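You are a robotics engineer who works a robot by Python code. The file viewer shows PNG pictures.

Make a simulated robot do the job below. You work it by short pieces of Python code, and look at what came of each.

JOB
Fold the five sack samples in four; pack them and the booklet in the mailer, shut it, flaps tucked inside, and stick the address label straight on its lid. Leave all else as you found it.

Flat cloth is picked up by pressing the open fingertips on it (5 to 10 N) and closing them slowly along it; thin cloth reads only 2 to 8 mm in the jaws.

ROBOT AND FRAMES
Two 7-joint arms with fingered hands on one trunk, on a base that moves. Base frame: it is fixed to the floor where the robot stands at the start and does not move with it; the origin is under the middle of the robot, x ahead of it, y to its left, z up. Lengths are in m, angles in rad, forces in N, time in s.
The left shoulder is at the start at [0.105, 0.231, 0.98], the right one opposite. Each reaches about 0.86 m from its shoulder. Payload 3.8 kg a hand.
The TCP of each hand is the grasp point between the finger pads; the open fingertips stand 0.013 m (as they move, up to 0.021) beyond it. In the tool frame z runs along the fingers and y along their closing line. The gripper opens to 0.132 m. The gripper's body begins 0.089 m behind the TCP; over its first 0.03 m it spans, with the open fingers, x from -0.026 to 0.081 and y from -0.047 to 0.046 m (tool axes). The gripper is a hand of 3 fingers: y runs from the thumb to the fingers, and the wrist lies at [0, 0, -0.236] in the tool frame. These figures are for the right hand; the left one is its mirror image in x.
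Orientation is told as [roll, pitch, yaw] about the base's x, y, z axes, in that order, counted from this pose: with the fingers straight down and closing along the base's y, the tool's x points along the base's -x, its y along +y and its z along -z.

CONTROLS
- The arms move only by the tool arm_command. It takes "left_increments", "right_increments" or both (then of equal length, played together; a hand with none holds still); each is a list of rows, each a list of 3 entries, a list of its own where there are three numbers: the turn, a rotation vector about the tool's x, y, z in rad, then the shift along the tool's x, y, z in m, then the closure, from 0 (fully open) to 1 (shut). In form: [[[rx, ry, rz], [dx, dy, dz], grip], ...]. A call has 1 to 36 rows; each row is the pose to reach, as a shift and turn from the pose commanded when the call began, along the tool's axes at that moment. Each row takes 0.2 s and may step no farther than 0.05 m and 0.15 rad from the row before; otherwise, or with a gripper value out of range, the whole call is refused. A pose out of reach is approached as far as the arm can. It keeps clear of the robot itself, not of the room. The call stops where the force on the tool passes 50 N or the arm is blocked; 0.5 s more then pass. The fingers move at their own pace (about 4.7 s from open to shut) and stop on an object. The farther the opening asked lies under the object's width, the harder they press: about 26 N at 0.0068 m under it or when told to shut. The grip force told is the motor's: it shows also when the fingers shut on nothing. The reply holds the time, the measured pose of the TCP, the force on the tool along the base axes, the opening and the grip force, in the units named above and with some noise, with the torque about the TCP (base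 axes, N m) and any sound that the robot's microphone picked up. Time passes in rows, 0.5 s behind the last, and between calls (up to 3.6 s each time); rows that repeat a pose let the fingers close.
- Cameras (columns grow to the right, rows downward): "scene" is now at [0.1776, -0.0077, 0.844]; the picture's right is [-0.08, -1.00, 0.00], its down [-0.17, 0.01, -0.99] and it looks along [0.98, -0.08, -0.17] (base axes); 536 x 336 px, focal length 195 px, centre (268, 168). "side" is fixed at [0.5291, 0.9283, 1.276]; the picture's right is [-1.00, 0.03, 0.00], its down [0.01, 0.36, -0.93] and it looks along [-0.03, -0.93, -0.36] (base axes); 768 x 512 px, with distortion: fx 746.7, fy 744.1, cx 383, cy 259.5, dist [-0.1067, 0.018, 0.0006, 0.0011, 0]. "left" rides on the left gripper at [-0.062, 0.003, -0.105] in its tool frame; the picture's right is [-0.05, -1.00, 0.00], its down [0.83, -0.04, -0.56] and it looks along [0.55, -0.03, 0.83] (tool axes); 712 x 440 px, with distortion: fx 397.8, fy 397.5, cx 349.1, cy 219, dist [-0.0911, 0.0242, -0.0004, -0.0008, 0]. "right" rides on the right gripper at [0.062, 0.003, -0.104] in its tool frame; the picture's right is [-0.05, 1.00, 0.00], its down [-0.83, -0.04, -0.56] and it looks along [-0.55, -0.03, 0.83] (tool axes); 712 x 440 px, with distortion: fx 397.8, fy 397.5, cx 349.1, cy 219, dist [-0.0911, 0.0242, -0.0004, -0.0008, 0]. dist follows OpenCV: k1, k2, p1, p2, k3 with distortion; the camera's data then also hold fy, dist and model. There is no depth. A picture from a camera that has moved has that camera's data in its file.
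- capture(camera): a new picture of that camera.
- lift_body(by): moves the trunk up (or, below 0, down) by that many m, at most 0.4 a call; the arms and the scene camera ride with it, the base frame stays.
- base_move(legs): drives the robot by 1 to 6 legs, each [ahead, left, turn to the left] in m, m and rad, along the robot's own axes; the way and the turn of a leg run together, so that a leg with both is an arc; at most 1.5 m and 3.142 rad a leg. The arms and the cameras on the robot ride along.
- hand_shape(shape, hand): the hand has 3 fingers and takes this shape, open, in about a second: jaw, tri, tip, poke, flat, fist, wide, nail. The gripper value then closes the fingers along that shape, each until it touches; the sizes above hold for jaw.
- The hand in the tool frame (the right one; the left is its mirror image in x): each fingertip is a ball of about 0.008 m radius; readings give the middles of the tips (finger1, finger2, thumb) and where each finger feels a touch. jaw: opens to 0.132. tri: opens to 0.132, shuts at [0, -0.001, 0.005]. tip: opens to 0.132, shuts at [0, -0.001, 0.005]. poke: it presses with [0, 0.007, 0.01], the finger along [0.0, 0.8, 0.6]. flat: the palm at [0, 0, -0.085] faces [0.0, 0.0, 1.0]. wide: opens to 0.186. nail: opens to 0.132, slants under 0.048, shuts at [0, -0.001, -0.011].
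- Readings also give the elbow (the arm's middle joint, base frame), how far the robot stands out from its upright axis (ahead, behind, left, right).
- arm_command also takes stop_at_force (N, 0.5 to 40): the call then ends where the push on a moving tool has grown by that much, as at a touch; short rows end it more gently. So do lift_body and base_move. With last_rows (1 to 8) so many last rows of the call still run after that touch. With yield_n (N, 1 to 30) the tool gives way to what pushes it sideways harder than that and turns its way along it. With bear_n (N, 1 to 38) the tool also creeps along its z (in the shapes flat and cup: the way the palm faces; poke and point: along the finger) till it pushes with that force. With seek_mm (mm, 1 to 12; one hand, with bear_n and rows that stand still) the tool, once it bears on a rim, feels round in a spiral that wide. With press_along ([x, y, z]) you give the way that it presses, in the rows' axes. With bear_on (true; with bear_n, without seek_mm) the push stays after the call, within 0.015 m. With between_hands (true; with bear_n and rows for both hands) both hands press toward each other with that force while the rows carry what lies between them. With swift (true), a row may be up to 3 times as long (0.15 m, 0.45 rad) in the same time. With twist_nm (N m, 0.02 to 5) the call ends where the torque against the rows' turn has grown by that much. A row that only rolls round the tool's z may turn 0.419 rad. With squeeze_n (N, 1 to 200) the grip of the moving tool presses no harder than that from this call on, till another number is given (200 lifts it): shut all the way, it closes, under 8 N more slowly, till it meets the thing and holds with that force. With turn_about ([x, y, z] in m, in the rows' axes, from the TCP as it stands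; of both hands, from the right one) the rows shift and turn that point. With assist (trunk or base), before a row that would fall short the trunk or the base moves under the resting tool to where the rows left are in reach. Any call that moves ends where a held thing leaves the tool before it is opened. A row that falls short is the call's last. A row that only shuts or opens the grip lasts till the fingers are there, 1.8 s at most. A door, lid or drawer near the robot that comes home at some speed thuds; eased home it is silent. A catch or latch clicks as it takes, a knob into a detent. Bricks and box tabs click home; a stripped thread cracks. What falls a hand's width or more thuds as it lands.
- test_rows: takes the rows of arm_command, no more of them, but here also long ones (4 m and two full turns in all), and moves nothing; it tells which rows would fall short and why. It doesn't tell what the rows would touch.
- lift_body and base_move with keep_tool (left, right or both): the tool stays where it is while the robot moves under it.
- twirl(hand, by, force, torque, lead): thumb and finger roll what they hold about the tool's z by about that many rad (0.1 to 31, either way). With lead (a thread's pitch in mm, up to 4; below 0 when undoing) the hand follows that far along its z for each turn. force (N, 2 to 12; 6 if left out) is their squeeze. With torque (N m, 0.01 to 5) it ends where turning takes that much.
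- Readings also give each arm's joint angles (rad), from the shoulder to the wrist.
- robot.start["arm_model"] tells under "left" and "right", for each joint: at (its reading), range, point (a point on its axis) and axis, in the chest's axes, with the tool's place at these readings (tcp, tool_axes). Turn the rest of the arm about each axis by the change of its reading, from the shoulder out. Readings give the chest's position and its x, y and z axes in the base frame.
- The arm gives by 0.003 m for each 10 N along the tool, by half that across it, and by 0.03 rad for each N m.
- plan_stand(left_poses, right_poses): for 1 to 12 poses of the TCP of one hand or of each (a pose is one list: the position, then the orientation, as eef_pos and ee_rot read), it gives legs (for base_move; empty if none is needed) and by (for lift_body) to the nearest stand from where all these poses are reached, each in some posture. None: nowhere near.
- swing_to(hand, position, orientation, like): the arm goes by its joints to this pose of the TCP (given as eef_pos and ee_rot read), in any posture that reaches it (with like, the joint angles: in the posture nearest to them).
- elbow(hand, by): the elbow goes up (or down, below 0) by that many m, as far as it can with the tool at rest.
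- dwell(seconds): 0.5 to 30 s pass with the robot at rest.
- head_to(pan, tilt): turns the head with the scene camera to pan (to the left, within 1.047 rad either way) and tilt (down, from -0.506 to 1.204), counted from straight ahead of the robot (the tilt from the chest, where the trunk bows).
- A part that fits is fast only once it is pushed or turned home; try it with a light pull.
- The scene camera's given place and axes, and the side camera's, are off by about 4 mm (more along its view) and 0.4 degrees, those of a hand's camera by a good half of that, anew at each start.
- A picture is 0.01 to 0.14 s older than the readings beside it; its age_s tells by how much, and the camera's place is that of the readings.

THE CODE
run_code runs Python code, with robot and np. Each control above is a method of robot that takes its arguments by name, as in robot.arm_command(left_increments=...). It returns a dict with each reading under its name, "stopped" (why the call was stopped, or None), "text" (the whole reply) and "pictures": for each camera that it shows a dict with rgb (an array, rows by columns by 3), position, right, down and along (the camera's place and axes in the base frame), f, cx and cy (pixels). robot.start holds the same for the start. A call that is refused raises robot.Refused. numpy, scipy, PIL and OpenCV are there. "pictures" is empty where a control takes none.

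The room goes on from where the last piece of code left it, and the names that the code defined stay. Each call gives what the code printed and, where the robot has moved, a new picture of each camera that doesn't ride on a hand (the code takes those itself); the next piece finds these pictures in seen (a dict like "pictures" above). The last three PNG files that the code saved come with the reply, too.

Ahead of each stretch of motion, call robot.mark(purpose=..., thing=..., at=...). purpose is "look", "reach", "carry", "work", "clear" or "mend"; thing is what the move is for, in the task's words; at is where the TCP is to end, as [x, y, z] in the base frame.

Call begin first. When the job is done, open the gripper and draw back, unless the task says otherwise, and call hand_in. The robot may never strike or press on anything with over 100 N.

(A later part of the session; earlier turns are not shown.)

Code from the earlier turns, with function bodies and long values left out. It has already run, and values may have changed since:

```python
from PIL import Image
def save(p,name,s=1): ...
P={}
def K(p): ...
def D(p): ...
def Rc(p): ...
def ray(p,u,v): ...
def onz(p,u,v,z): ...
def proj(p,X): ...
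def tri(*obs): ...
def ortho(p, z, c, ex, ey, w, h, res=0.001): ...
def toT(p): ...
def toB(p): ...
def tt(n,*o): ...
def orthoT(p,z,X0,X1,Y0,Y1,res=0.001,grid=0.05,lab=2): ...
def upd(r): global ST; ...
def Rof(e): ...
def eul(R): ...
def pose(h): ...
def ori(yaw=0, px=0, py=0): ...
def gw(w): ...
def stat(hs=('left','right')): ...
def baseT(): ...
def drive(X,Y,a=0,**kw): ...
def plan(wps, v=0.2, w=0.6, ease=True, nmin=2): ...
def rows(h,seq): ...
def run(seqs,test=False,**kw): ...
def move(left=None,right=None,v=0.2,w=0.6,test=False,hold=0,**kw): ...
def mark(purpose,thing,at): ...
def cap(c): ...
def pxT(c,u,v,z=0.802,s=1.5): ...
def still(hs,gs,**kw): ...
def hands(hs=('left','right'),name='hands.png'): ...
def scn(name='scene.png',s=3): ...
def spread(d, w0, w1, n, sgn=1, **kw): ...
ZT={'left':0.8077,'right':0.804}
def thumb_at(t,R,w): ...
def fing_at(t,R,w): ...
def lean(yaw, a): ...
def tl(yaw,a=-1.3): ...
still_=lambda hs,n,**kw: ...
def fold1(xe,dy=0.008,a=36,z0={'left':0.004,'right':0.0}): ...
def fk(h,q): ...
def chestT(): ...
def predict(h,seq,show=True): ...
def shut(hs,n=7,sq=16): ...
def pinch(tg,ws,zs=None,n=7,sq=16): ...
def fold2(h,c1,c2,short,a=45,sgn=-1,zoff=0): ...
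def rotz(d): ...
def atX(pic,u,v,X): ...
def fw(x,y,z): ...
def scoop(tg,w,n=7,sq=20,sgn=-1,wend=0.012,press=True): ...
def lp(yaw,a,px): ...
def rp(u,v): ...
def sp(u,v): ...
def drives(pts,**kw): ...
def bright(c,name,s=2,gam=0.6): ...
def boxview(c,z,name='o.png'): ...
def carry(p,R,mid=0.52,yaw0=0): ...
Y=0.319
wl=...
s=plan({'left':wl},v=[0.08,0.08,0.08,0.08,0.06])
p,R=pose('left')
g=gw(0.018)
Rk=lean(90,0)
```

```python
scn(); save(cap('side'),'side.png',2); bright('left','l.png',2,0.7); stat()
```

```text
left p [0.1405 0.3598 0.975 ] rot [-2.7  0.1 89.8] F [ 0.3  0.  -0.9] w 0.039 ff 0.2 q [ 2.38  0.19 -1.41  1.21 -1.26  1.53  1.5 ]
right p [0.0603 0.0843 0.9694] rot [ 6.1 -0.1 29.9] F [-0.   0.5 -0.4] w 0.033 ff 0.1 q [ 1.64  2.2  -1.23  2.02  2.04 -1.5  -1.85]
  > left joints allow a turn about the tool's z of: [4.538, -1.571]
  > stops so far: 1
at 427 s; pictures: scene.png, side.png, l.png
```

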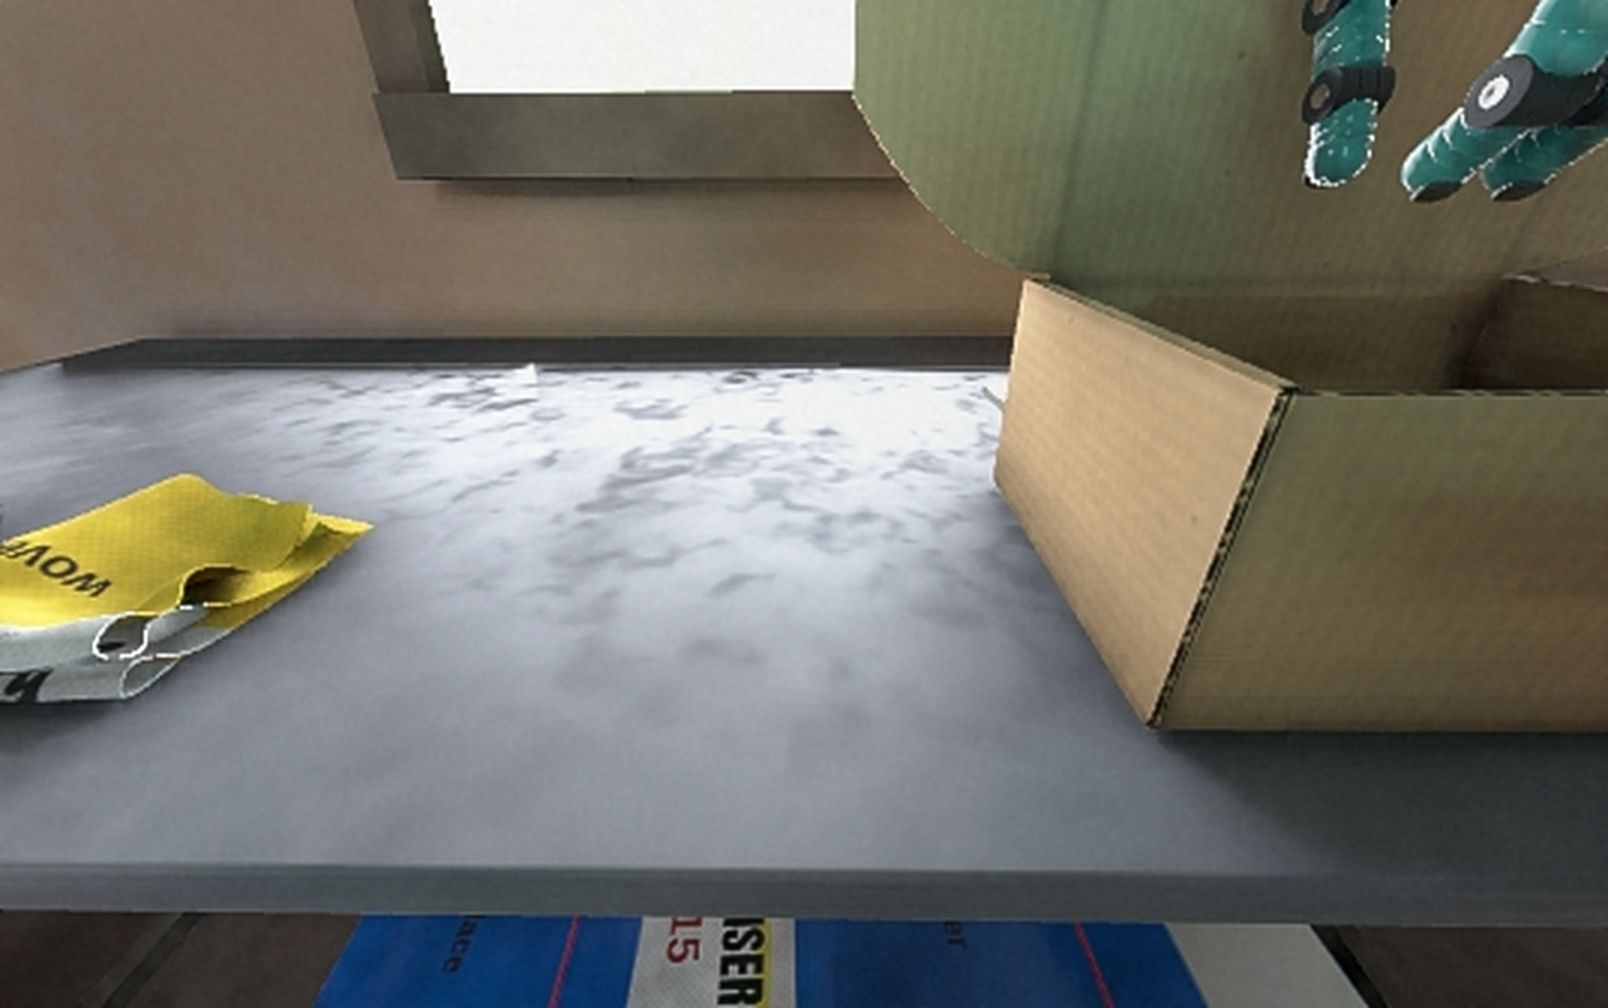

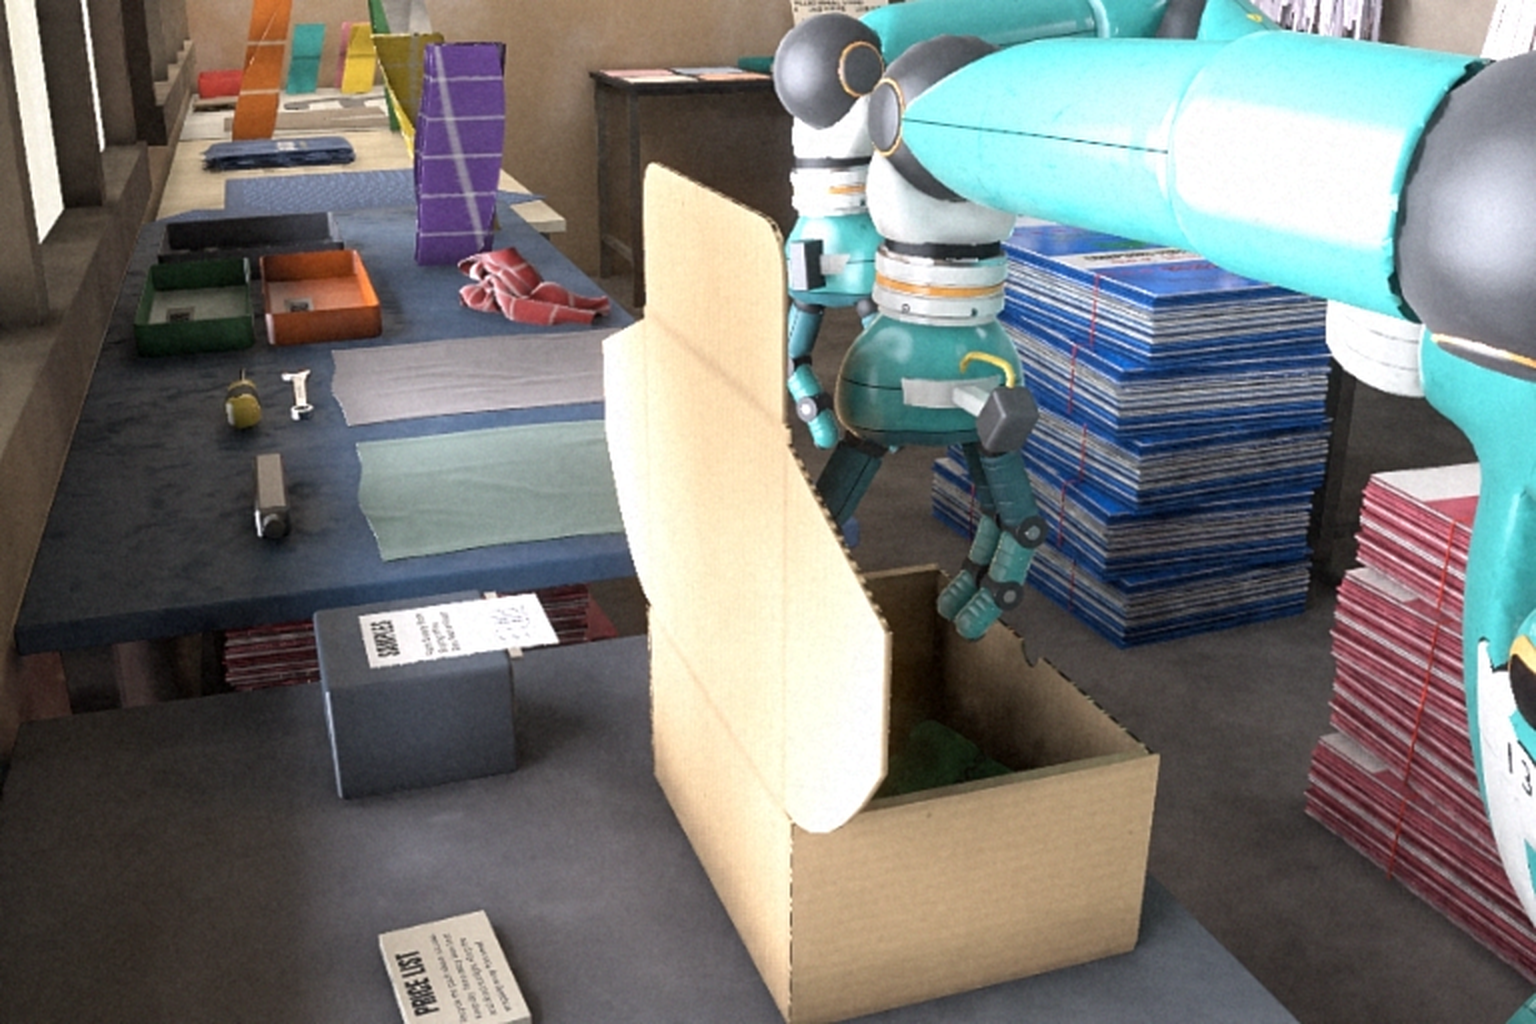

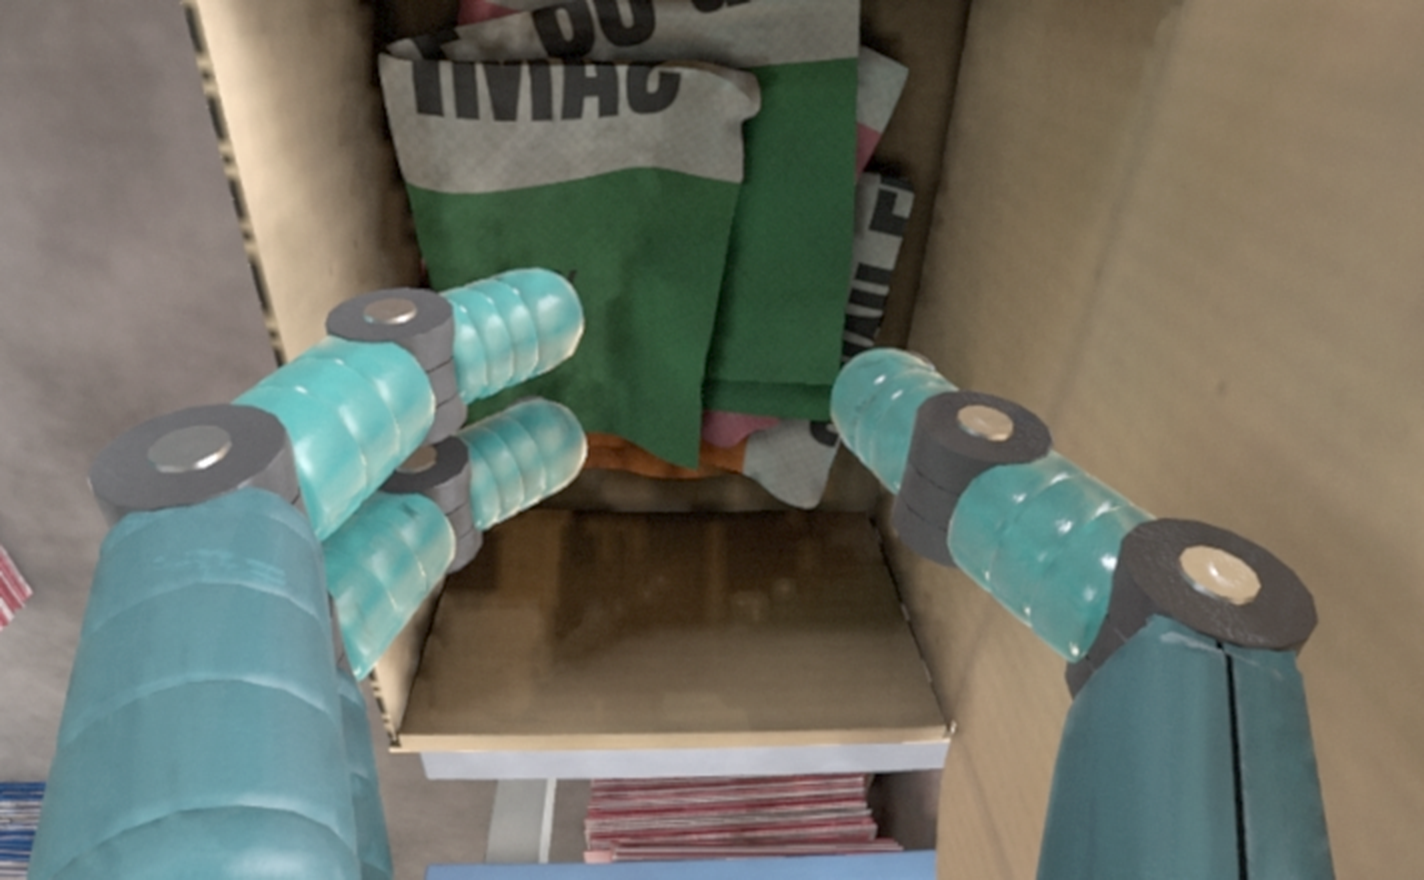

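```python
mark('mend','green sack sample in the mailer',[0.118,0.335,0.84])
R=lean(90,1)
move(left=[([0.125,0.342,0.91],R,gw(0.018)),([0.119,0.335,0.852],R,gw(0.018))],v=0.12)
stat(['left'])
move(left=[([0.119,0.335,0.826],R,None)],v=0.012,stop_at_force=1.2)
stat(['left']); bright('left','l.png',2,0.6)
```

```text
left p [0.1199 0.3354 0.8522] rot [-1.4 -0.2 90.3] F [ 0.4 -0.2 -0.6] w 0.0177 ff 0.1 q [ 2.22  0.04 -1.54  1.18 -1.37  1.36  1.57]
  > left joints allow a turn about the tool's z of: [4.538, -1.396]
  > stops so far: 1
STOPPED: stopped in row 10 (left hand): the force on the tool changed by as much as was asked; the commanded pose now lies on the row's line, as far along as the tool got
left p [0.1188 0.3356 0.8347] rot [-0.8 -0.2 90. ] F [ 0.2 -0.2 -0.2] w 0.0183 ff 0.0 q [ 2.19  0.03 -1.55  1.17 -1.38  1.34  1.56]
  > left joints allow a turn about the tool's z of: [4.538, -1.396]
  > stops so far: 1
  > stopped in row 10 (left hand): the force on the tool changed by as much as was asked; the commanded pose now lies on the row's line, as far along as the tool got
at 431 s; pictures: scene, side, l.png
```

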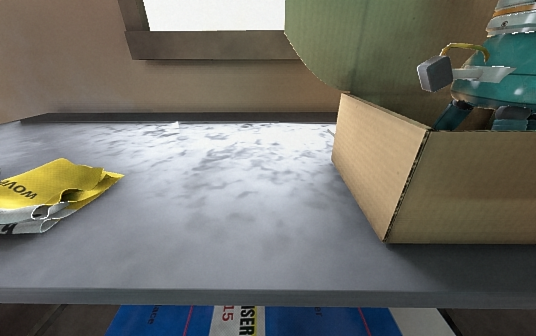

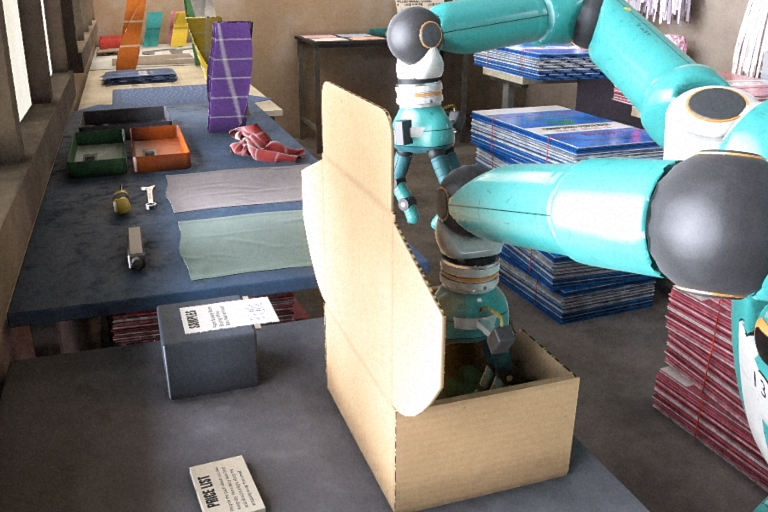

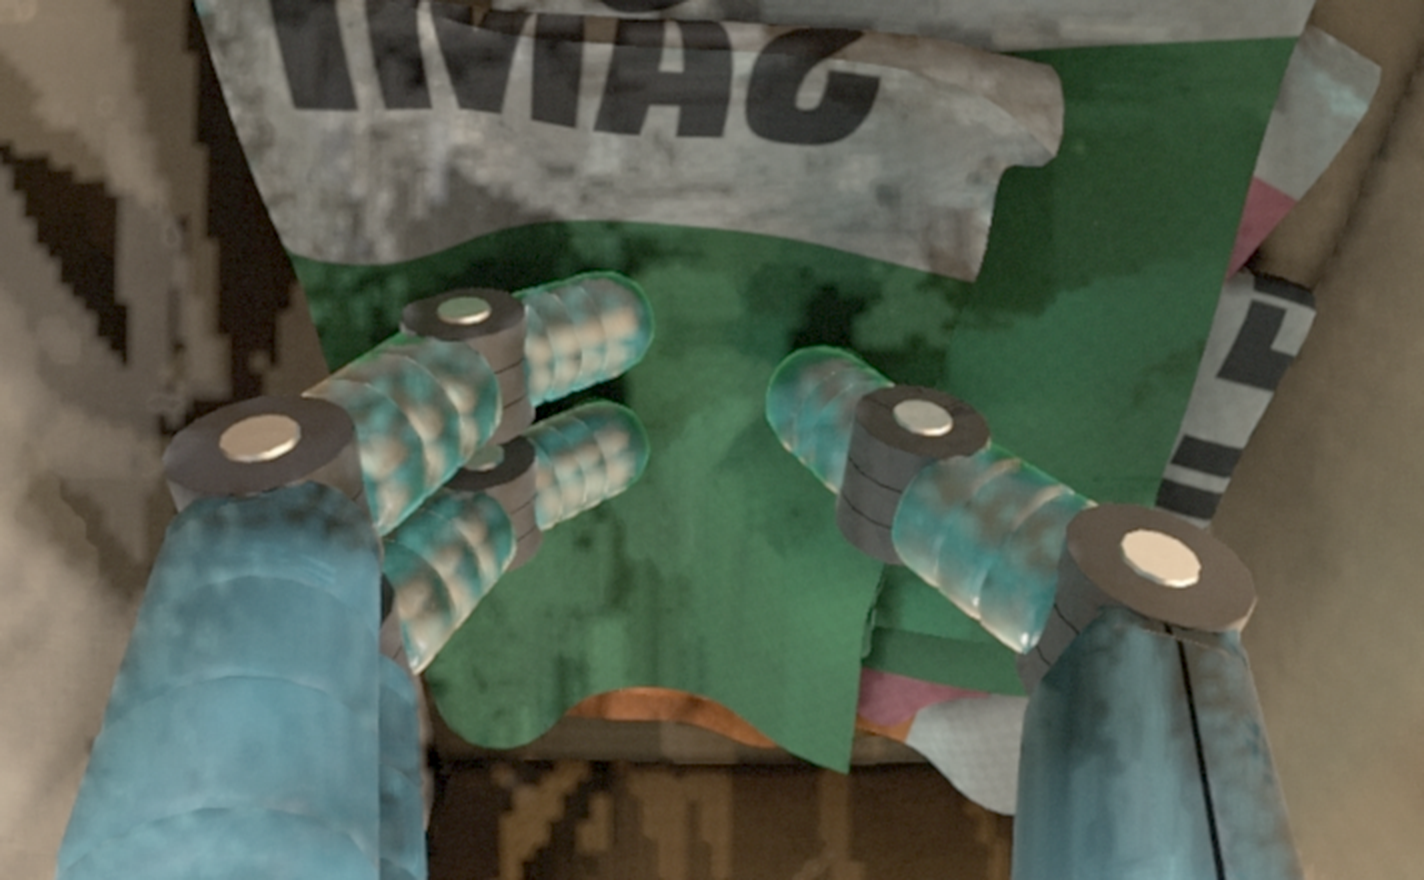

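```python
mark('mend','green sack sample in the mailer',[0.159,0.349,0.834])
move(left=[([0.123,0.337,0.8335],R,None),([0.159,0.349,0.8335],R,None)],v=0.04)
stat(['left']); bright('left','l.png',2,0.6)
```

```text
left p [0.159  0.3485 0.8334] rot [-1.2  0.3 90. ] F [-0.9 -0.7  1. ] w 0.0162 ff 0.1 q [ 2.16  0.06 -1.56  1.09 -1.38  1.35  1.44]
  > left joints allow a turn about the tool's z of: [4.363, -1.571]
  > stops so far: 1
at 433 s; pictures: scene, side, l.png
```

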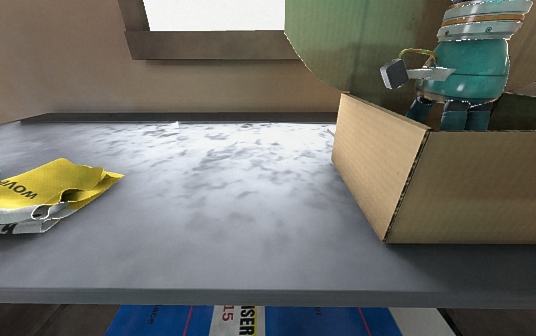

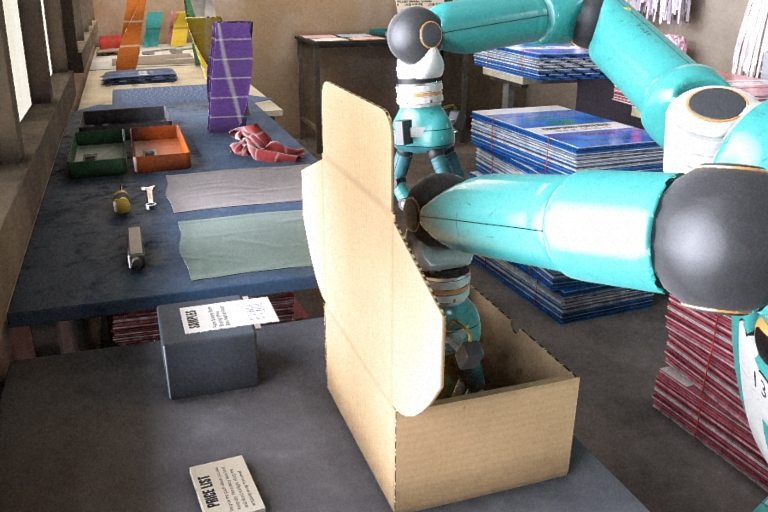

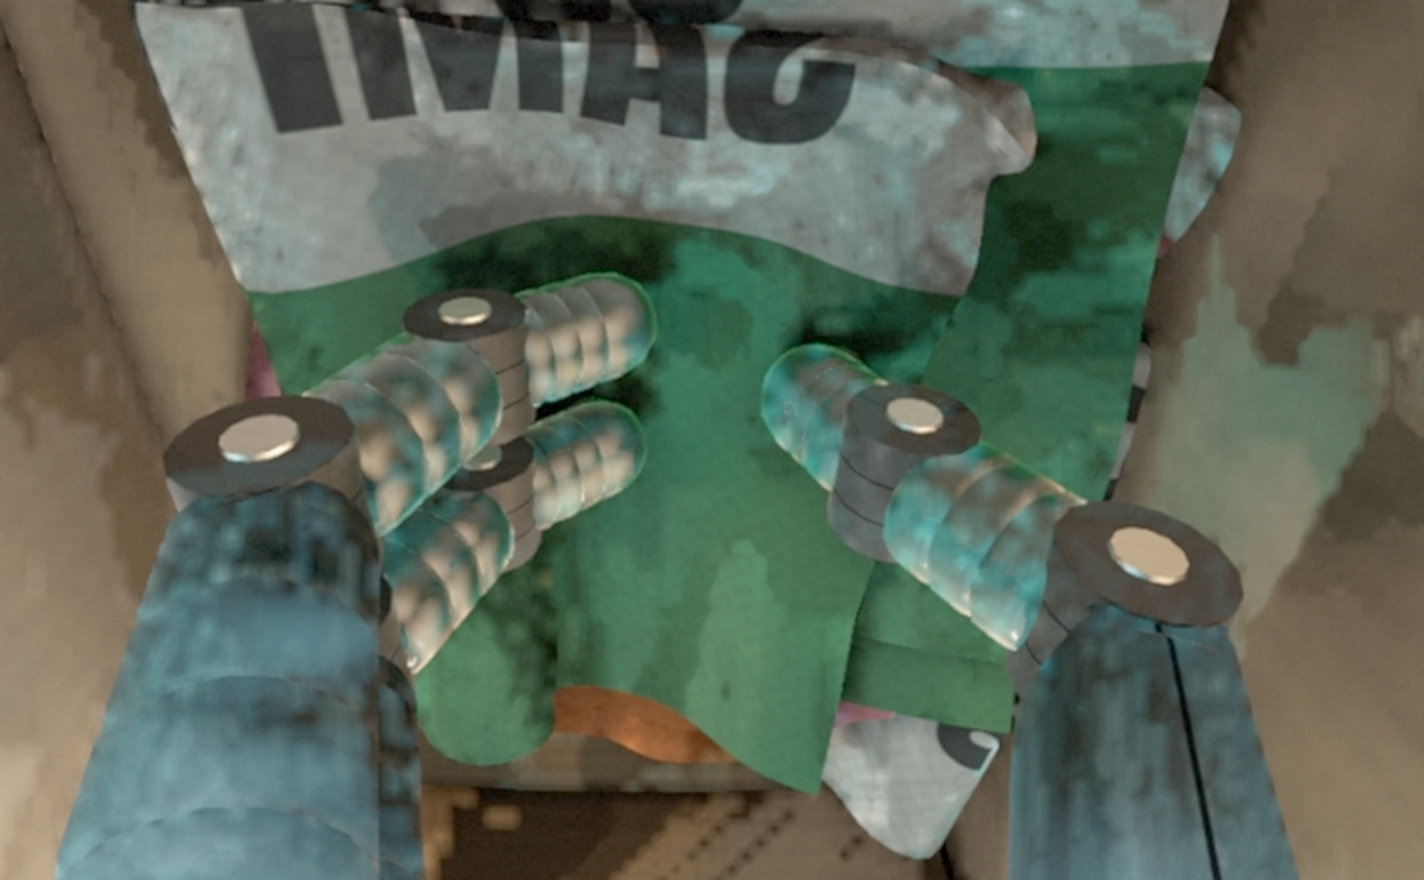

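```python
boxview('left',0.826)
for n,(u,v) in dict(low1=(1210,60),low2=(1010,730),up1=(965,292),up2=(820,790),upc=(1035,140),sp1=(140,10),sp2=(245,290),sp3=(450,760),pink=(250,370)).items():
    print(n,pxT('left',u,v,0.826,2).round(3),pxT('left',u,v,0.835,2).round(3))
```

```text
low1 [0.226 0.4   0.826] [0.22  0.401 0.835]
low2 [0.238 0.256 0.826] [0.231 0.268 0.835]
up1 [0.199 0.365 0.826] [0.196 0.368 0.835]
up2 [0.196 0.231 0.826] [0.192 0.246 0.835]
upc [0.204 0.388 0.826] [0.2   0.39  0.835]
sp1 [0.085 0.399 0.826] [0.091 0.4   0.835]
sp2 [0.089 0.361 0.826] [0.095 0.365 0.835]
sp3 [0.106 0.242 0.826] [0.11  0.255 0.835]
pink [0.087 0.347 0.826] [0.092 0.352 0.835]
at 433 s; pictures: o.png
```

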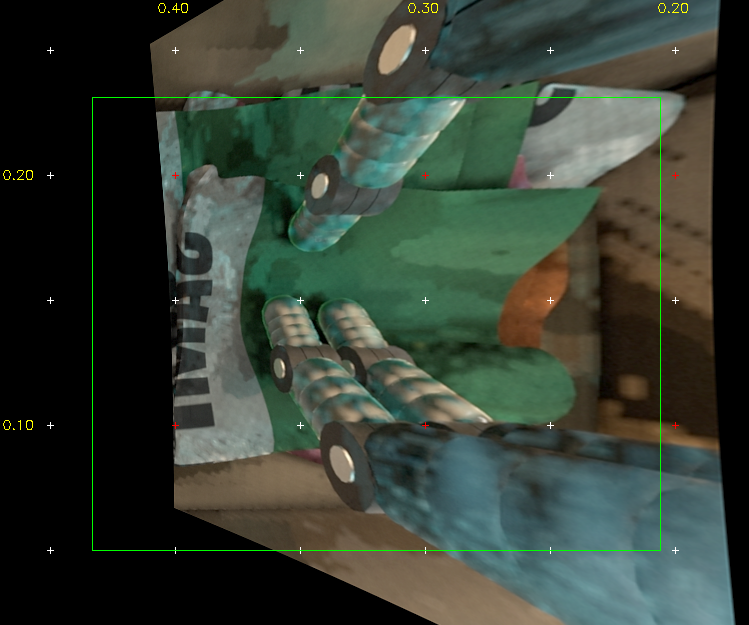

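```python
mark('mend','green sack sample in the mailer',[0.181,0.351,0.839])
R1=lean(90,8); R2=lean(90,15)
move(left=[(fing_at([0.149,0.3495,0.8296],R1,0.017),R1,None),(fing_at([0.166,0.351,0.8298],R2,0.017),R2,None)],v=0.03,w=0.25)
stat(['left']); bright('left','l.png',2,0.6); boxview('left',0.826)
```

```text
left p [0.1812 0.3509 0.8385] rot [-14.8   0.1  90.1] F [ 0.5  0.5 -0.6] w 0.0168 ff 0.1 q [ 2.23  0.08 -1.65  1.23 -1.56  1.26  1.63]
  > left joints allow a turn about the tool's z of: [4.538, -1.396]
  > stops so far: 1
at 435 s; pictures: scene, side, l.png, o.png
```

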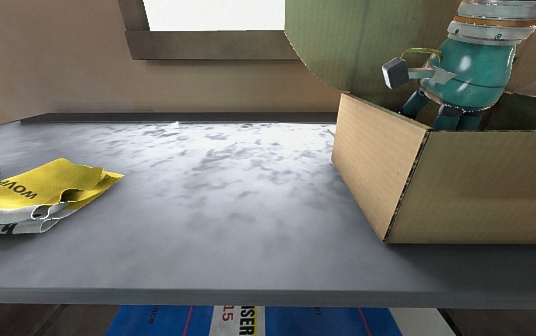

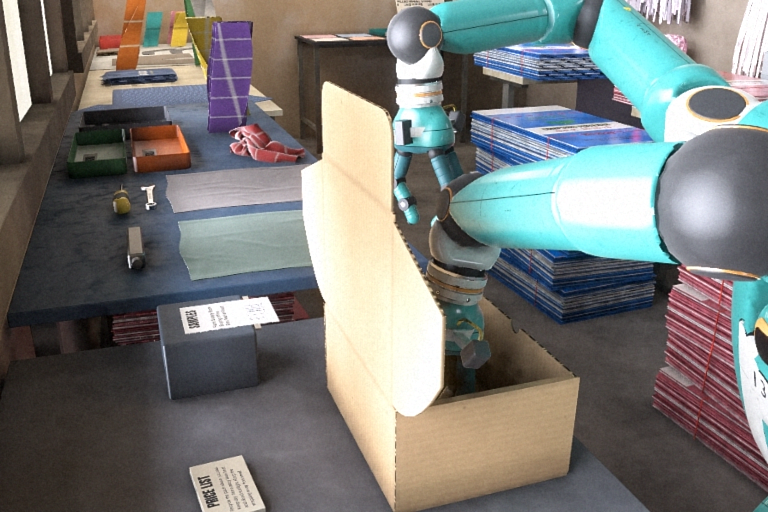

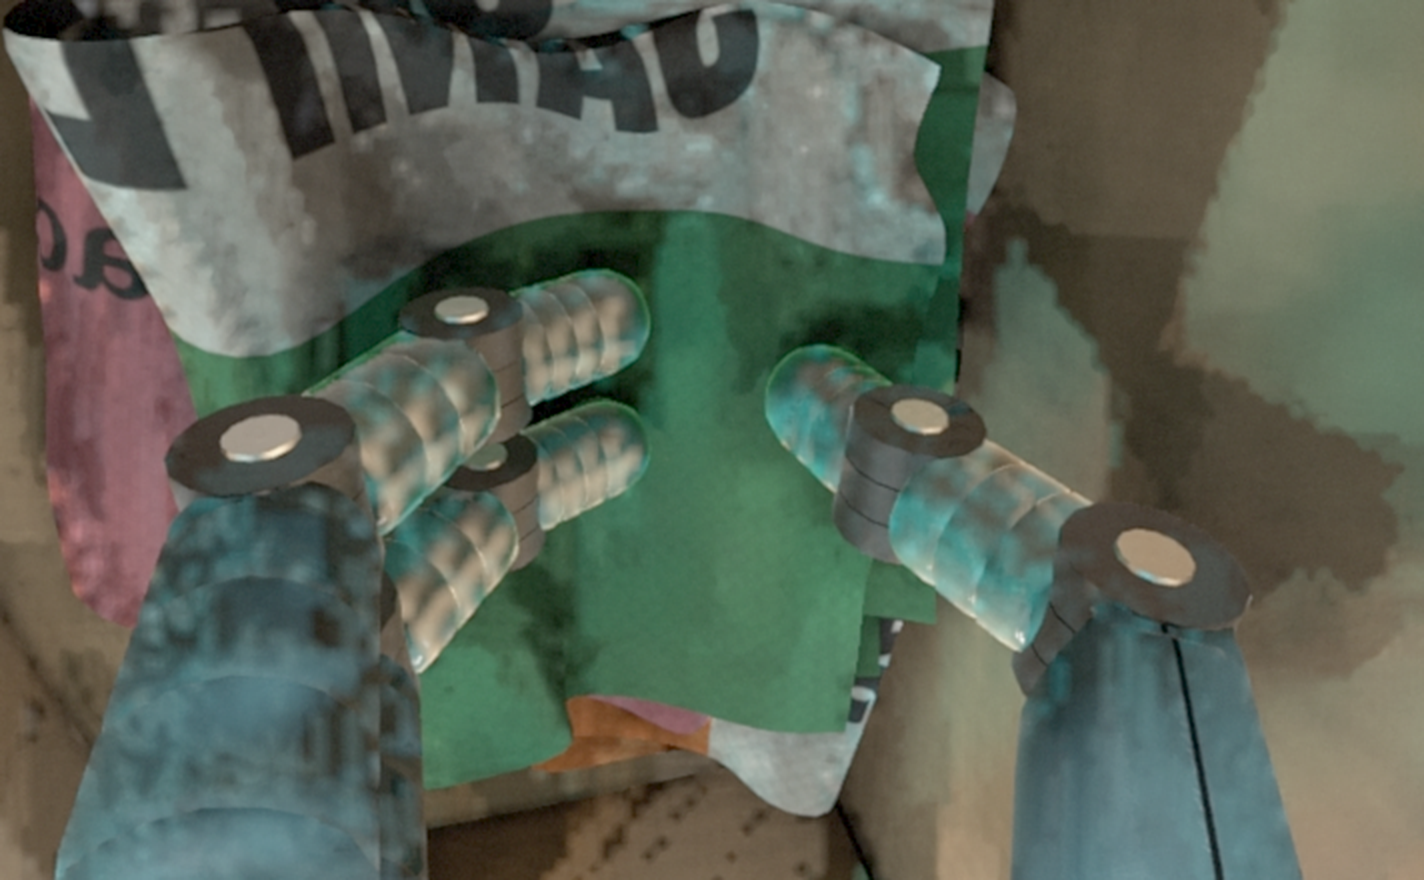

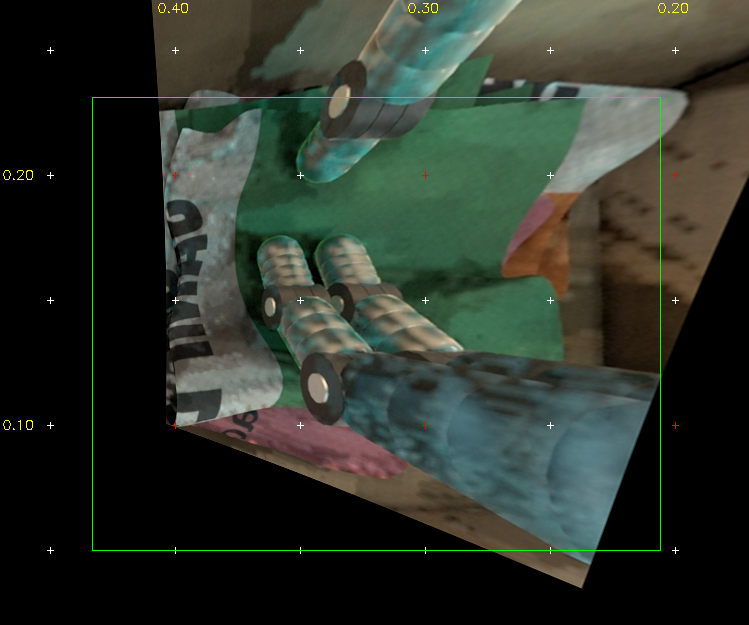

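```python
mark('clear','green sack sample',[0.15,0.36,0.965])
move(left=[([0.177,0.351,0.865],lean(90,13),None),([0.15,0.36,0.965],lean(90,5),gw(0.025))],v=0.16)
bright('left','l.png',2,0.6); boxview('left',0.826)
mark('reach','yellow sack sample',[0.115,0.905,0.90])
wp=[([0.125,0.48,0.995],lean(62,3),gw(0.035)),([0.11,0.74,0.965],lean(15,0),gw(0.04)),([0.115,0.905,0.90],tl(0,-0.4),gw(0.04))]
s=plan({'left':wp},0.25,0.65); predict('left',s['left']); run(s); stat(['left']); bright('left','l2.png',2,0.8)
```

```text
[ 2.37  0.24 -1.42  1.29 -1.29  1.5   1.47] elb [0.086 0.671 1.214] wr [0.126 0.374 1.207] 0.0
[ 2.32  0.53 -1.35  1.66 -1.27  1.53  1.21] elb [0.102 0.764 1.227] wr [0.115 0.466 1.23 ] 0.0
[ 2.22  0.83 -1.29  1.96 -1.26  1.56  0.84] elb [0.095 0.866 1.216] wr [0.111 0.567 1.227] 0.0
[ 2.07  1.18 -1.24  2.17 -1.26  1.58  0.34] elb [0.05  0.972 1.196] wr [0.109 0.679 1.212] 0.0
[ 1.89  1.55 -1.21  2.25 -1.3   1.56 -0.26] elb [-0.039  1.056  1.182] wr [0.111 0.797 1.185] 0.0
[ 1.7   1.8  -1.28  2.19 -1.39  1.4  -0.8 ] elb [-0.116  1.088  1.182] wr [0.115 0.903 1.136] 0.0
[ 1.7   1.8  -1.28  2.19 -1.39  1.4  -0.8 ] elb [-0.116  1.088  1.182] wr [0.115 0.903 1.136] 0.0
left p [0.1145 0.9052 0.901 ] rot [0.3 0.  0.1] F [ 0.3 -0.2 -0.6] w 0.0375 ff 0.1 q [ 1.68  1.8  -1.26  2.19 -1.39  1.4  -0.79]
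  > left joints allow a turn about the tool's z of: [2.094, -3.665]
  > stops so far: 1
at 440 s; pictures: scene, side, l.png, o.png, l2.png
```

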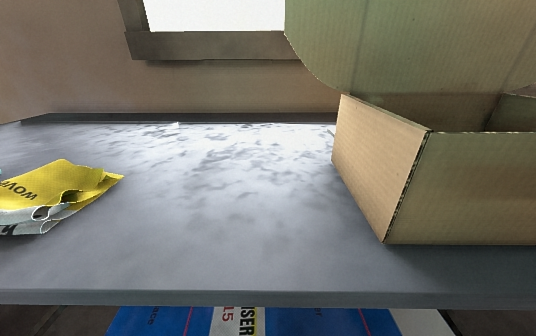

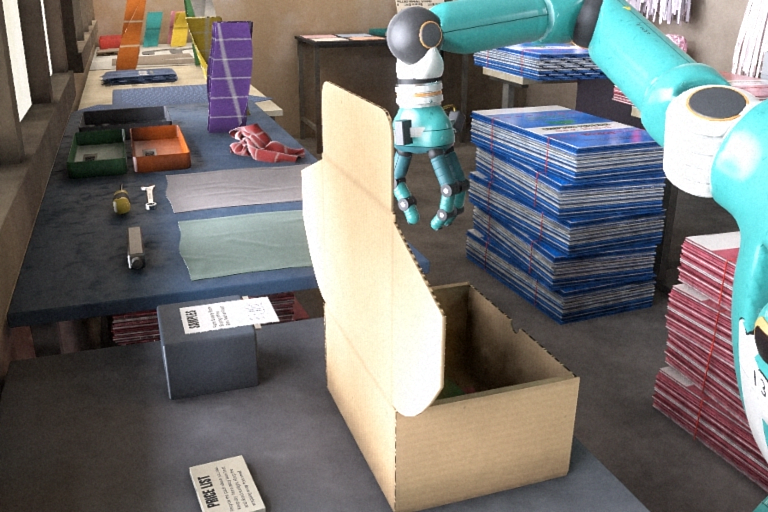

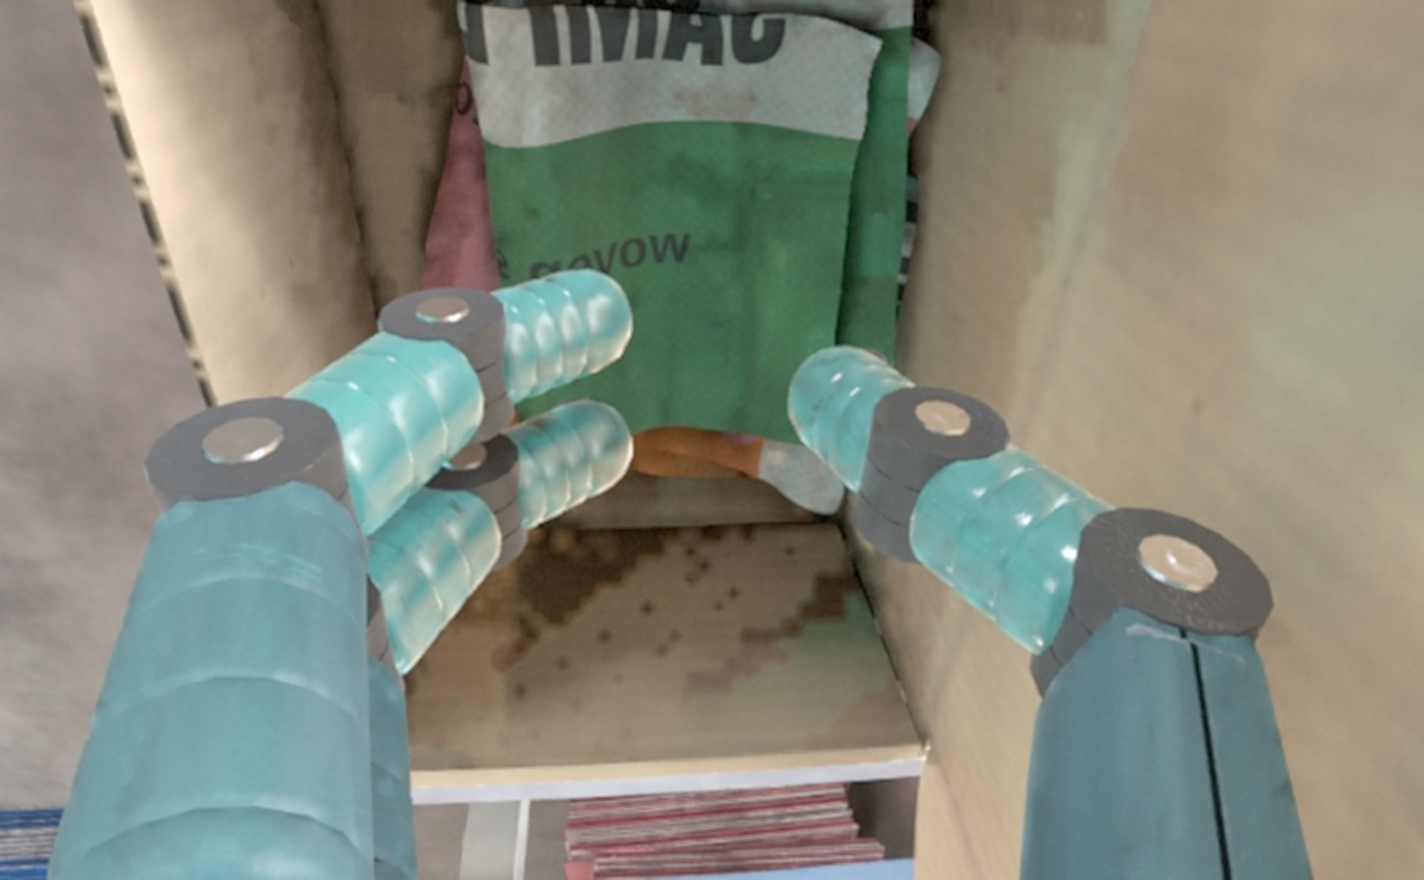

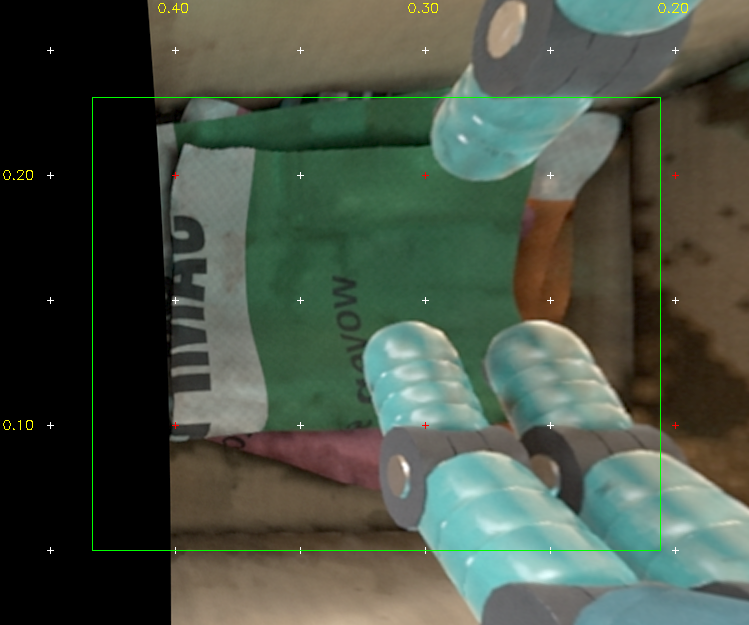

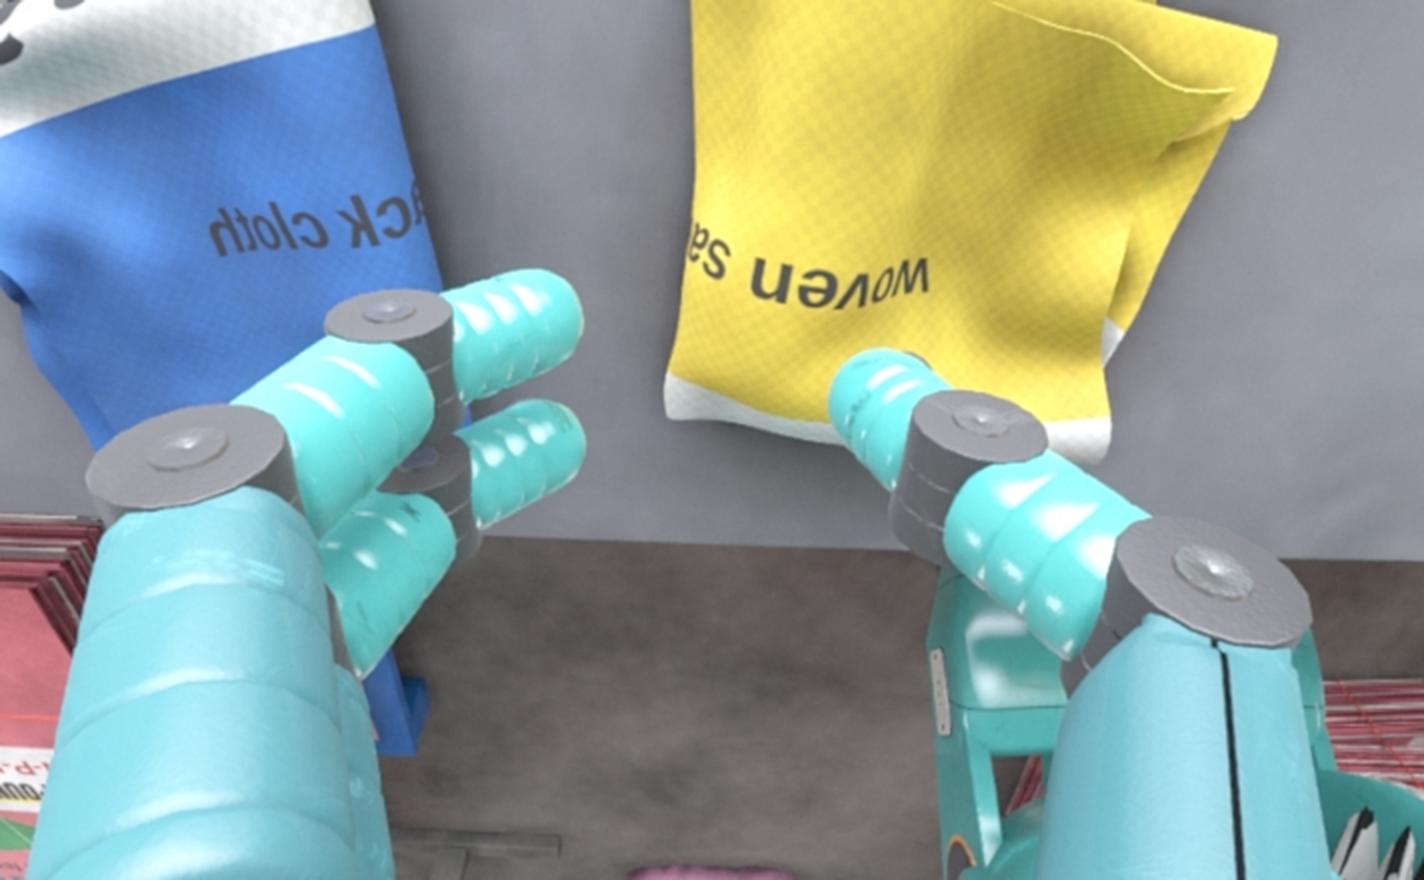

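```python
for n,(u,v) in dict(sp1=(690,0),sp2=(694,150),sp3=(686,260),sp4=(666,390),nl=(668,415),nr=(1108,455),r=(1275,40),b1=(372,0),b2=(440,270),b3=(470,410),bl1=(0,280),bl2=(95,440)).items():
    print(n,pxT('left',u,v,0.812,2).round(3),pxT('left',u,v,0.825,2).round(3))
Image.fromarray(orthoT(P['left'],0.815,-0.02,0.22,0.74,1.12,res=0.0004)).save('o.png')
P_yel=P['left']
```

```text
sp1 [0.163 0.91  0.812] [0.164 0.91  0.825]
sp2 [0.13  0.907 0.812] [0.133 0.907 0.825]
sp3 [0.103 0.908 0.812] [0.108 0.908 0.825]
sp4 [0.064 0.912 0.812] [0.071 0.912 0.825]
nl [0.056 0.911 0.812] [0.064 0.911 0.825]
nr [0.049 0.778 0.812] [0.058 0.787 0.825]
r [0.165 0.776 0.812] [0.166 0.785 0.825]
b1 [0.16  0.98  0.812] [0.161 0.975 0.825]
b2 [0.097 0.972 0.812] [0.102 0.967 0.825]
b3 [0.054 0.968 0.812] [0.062 0.964 0.825]
bl1 [0.089 1.096 0.812] [0.095 1.083 0.825]
bl2 [0.036 1.088 0.812] [0.046 1.076 0.825]
at 440 s; pictures: o.png
```

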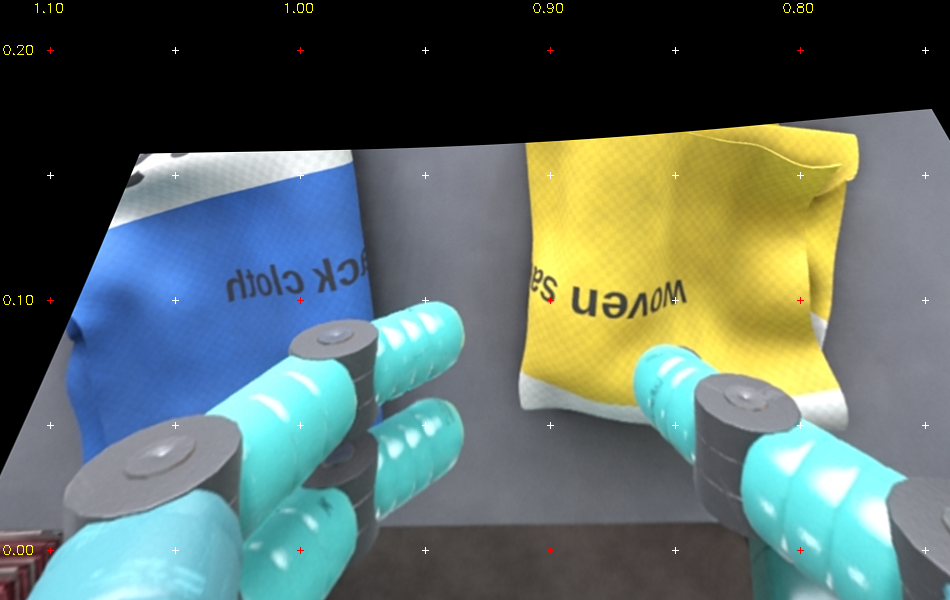

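```python
R=tl(0,-0.4); t=fing_at([0.121,0.9188,0.816],R,0.04); print(t)
mark('reach','yellow sack sample',[t[0],t[1],0.821])
move(left=[([t[0],t[1],0.85],R,gw(0.04)),([t[0],t[1],ZT['left']+0.018],R,gw(0.04))],v=[0.12,0.05])
run({'left':[(*pose('left'),gw(0.04))]*4},bear_n=7); stat(['left']); bright('left','l.png',2,0.9)
r=scoop({'left':(t[:2],R)},0.04,press=False)
if r['stopped']: shut(['left'],sq=20)
bright('left','l2.png',2,0.9)
```

```text
[0.121  0.8908 0.8208]
left p [0.1222 0.8901 0.8201] rot [ 0.3 -0.3 -0.3] F [-0.3  0.5  4.9] w 0.0399 ff 0.0 q [ 1.6   1.69 -1.4   2.18 -1.57  1.23 -0.71]
  > left joints allow a turn about the tool's z of: [2.269, -3.665]
  > stops so far: 1
left p [0.1214 0.8776 0.8197] rot [ 0.8 -0.4 -0.3] F [-0.7  1.8  7.5] w 0.0105 ff 20.1 q [ 1.6   1.65 -1.39  2.2  -1.59  1.25 -0.65]
  > left joints allow a turn about the tool's z of: [2.269, -3.665]
  > stops so far: 1
[[-0.0118, 0.0098, 0.0034], [0.0123, 0.009, 0.0039], [0.0, -0.0072, 0.001]]
at 446 s; pictures: scene, side, l.png, l2.png
```

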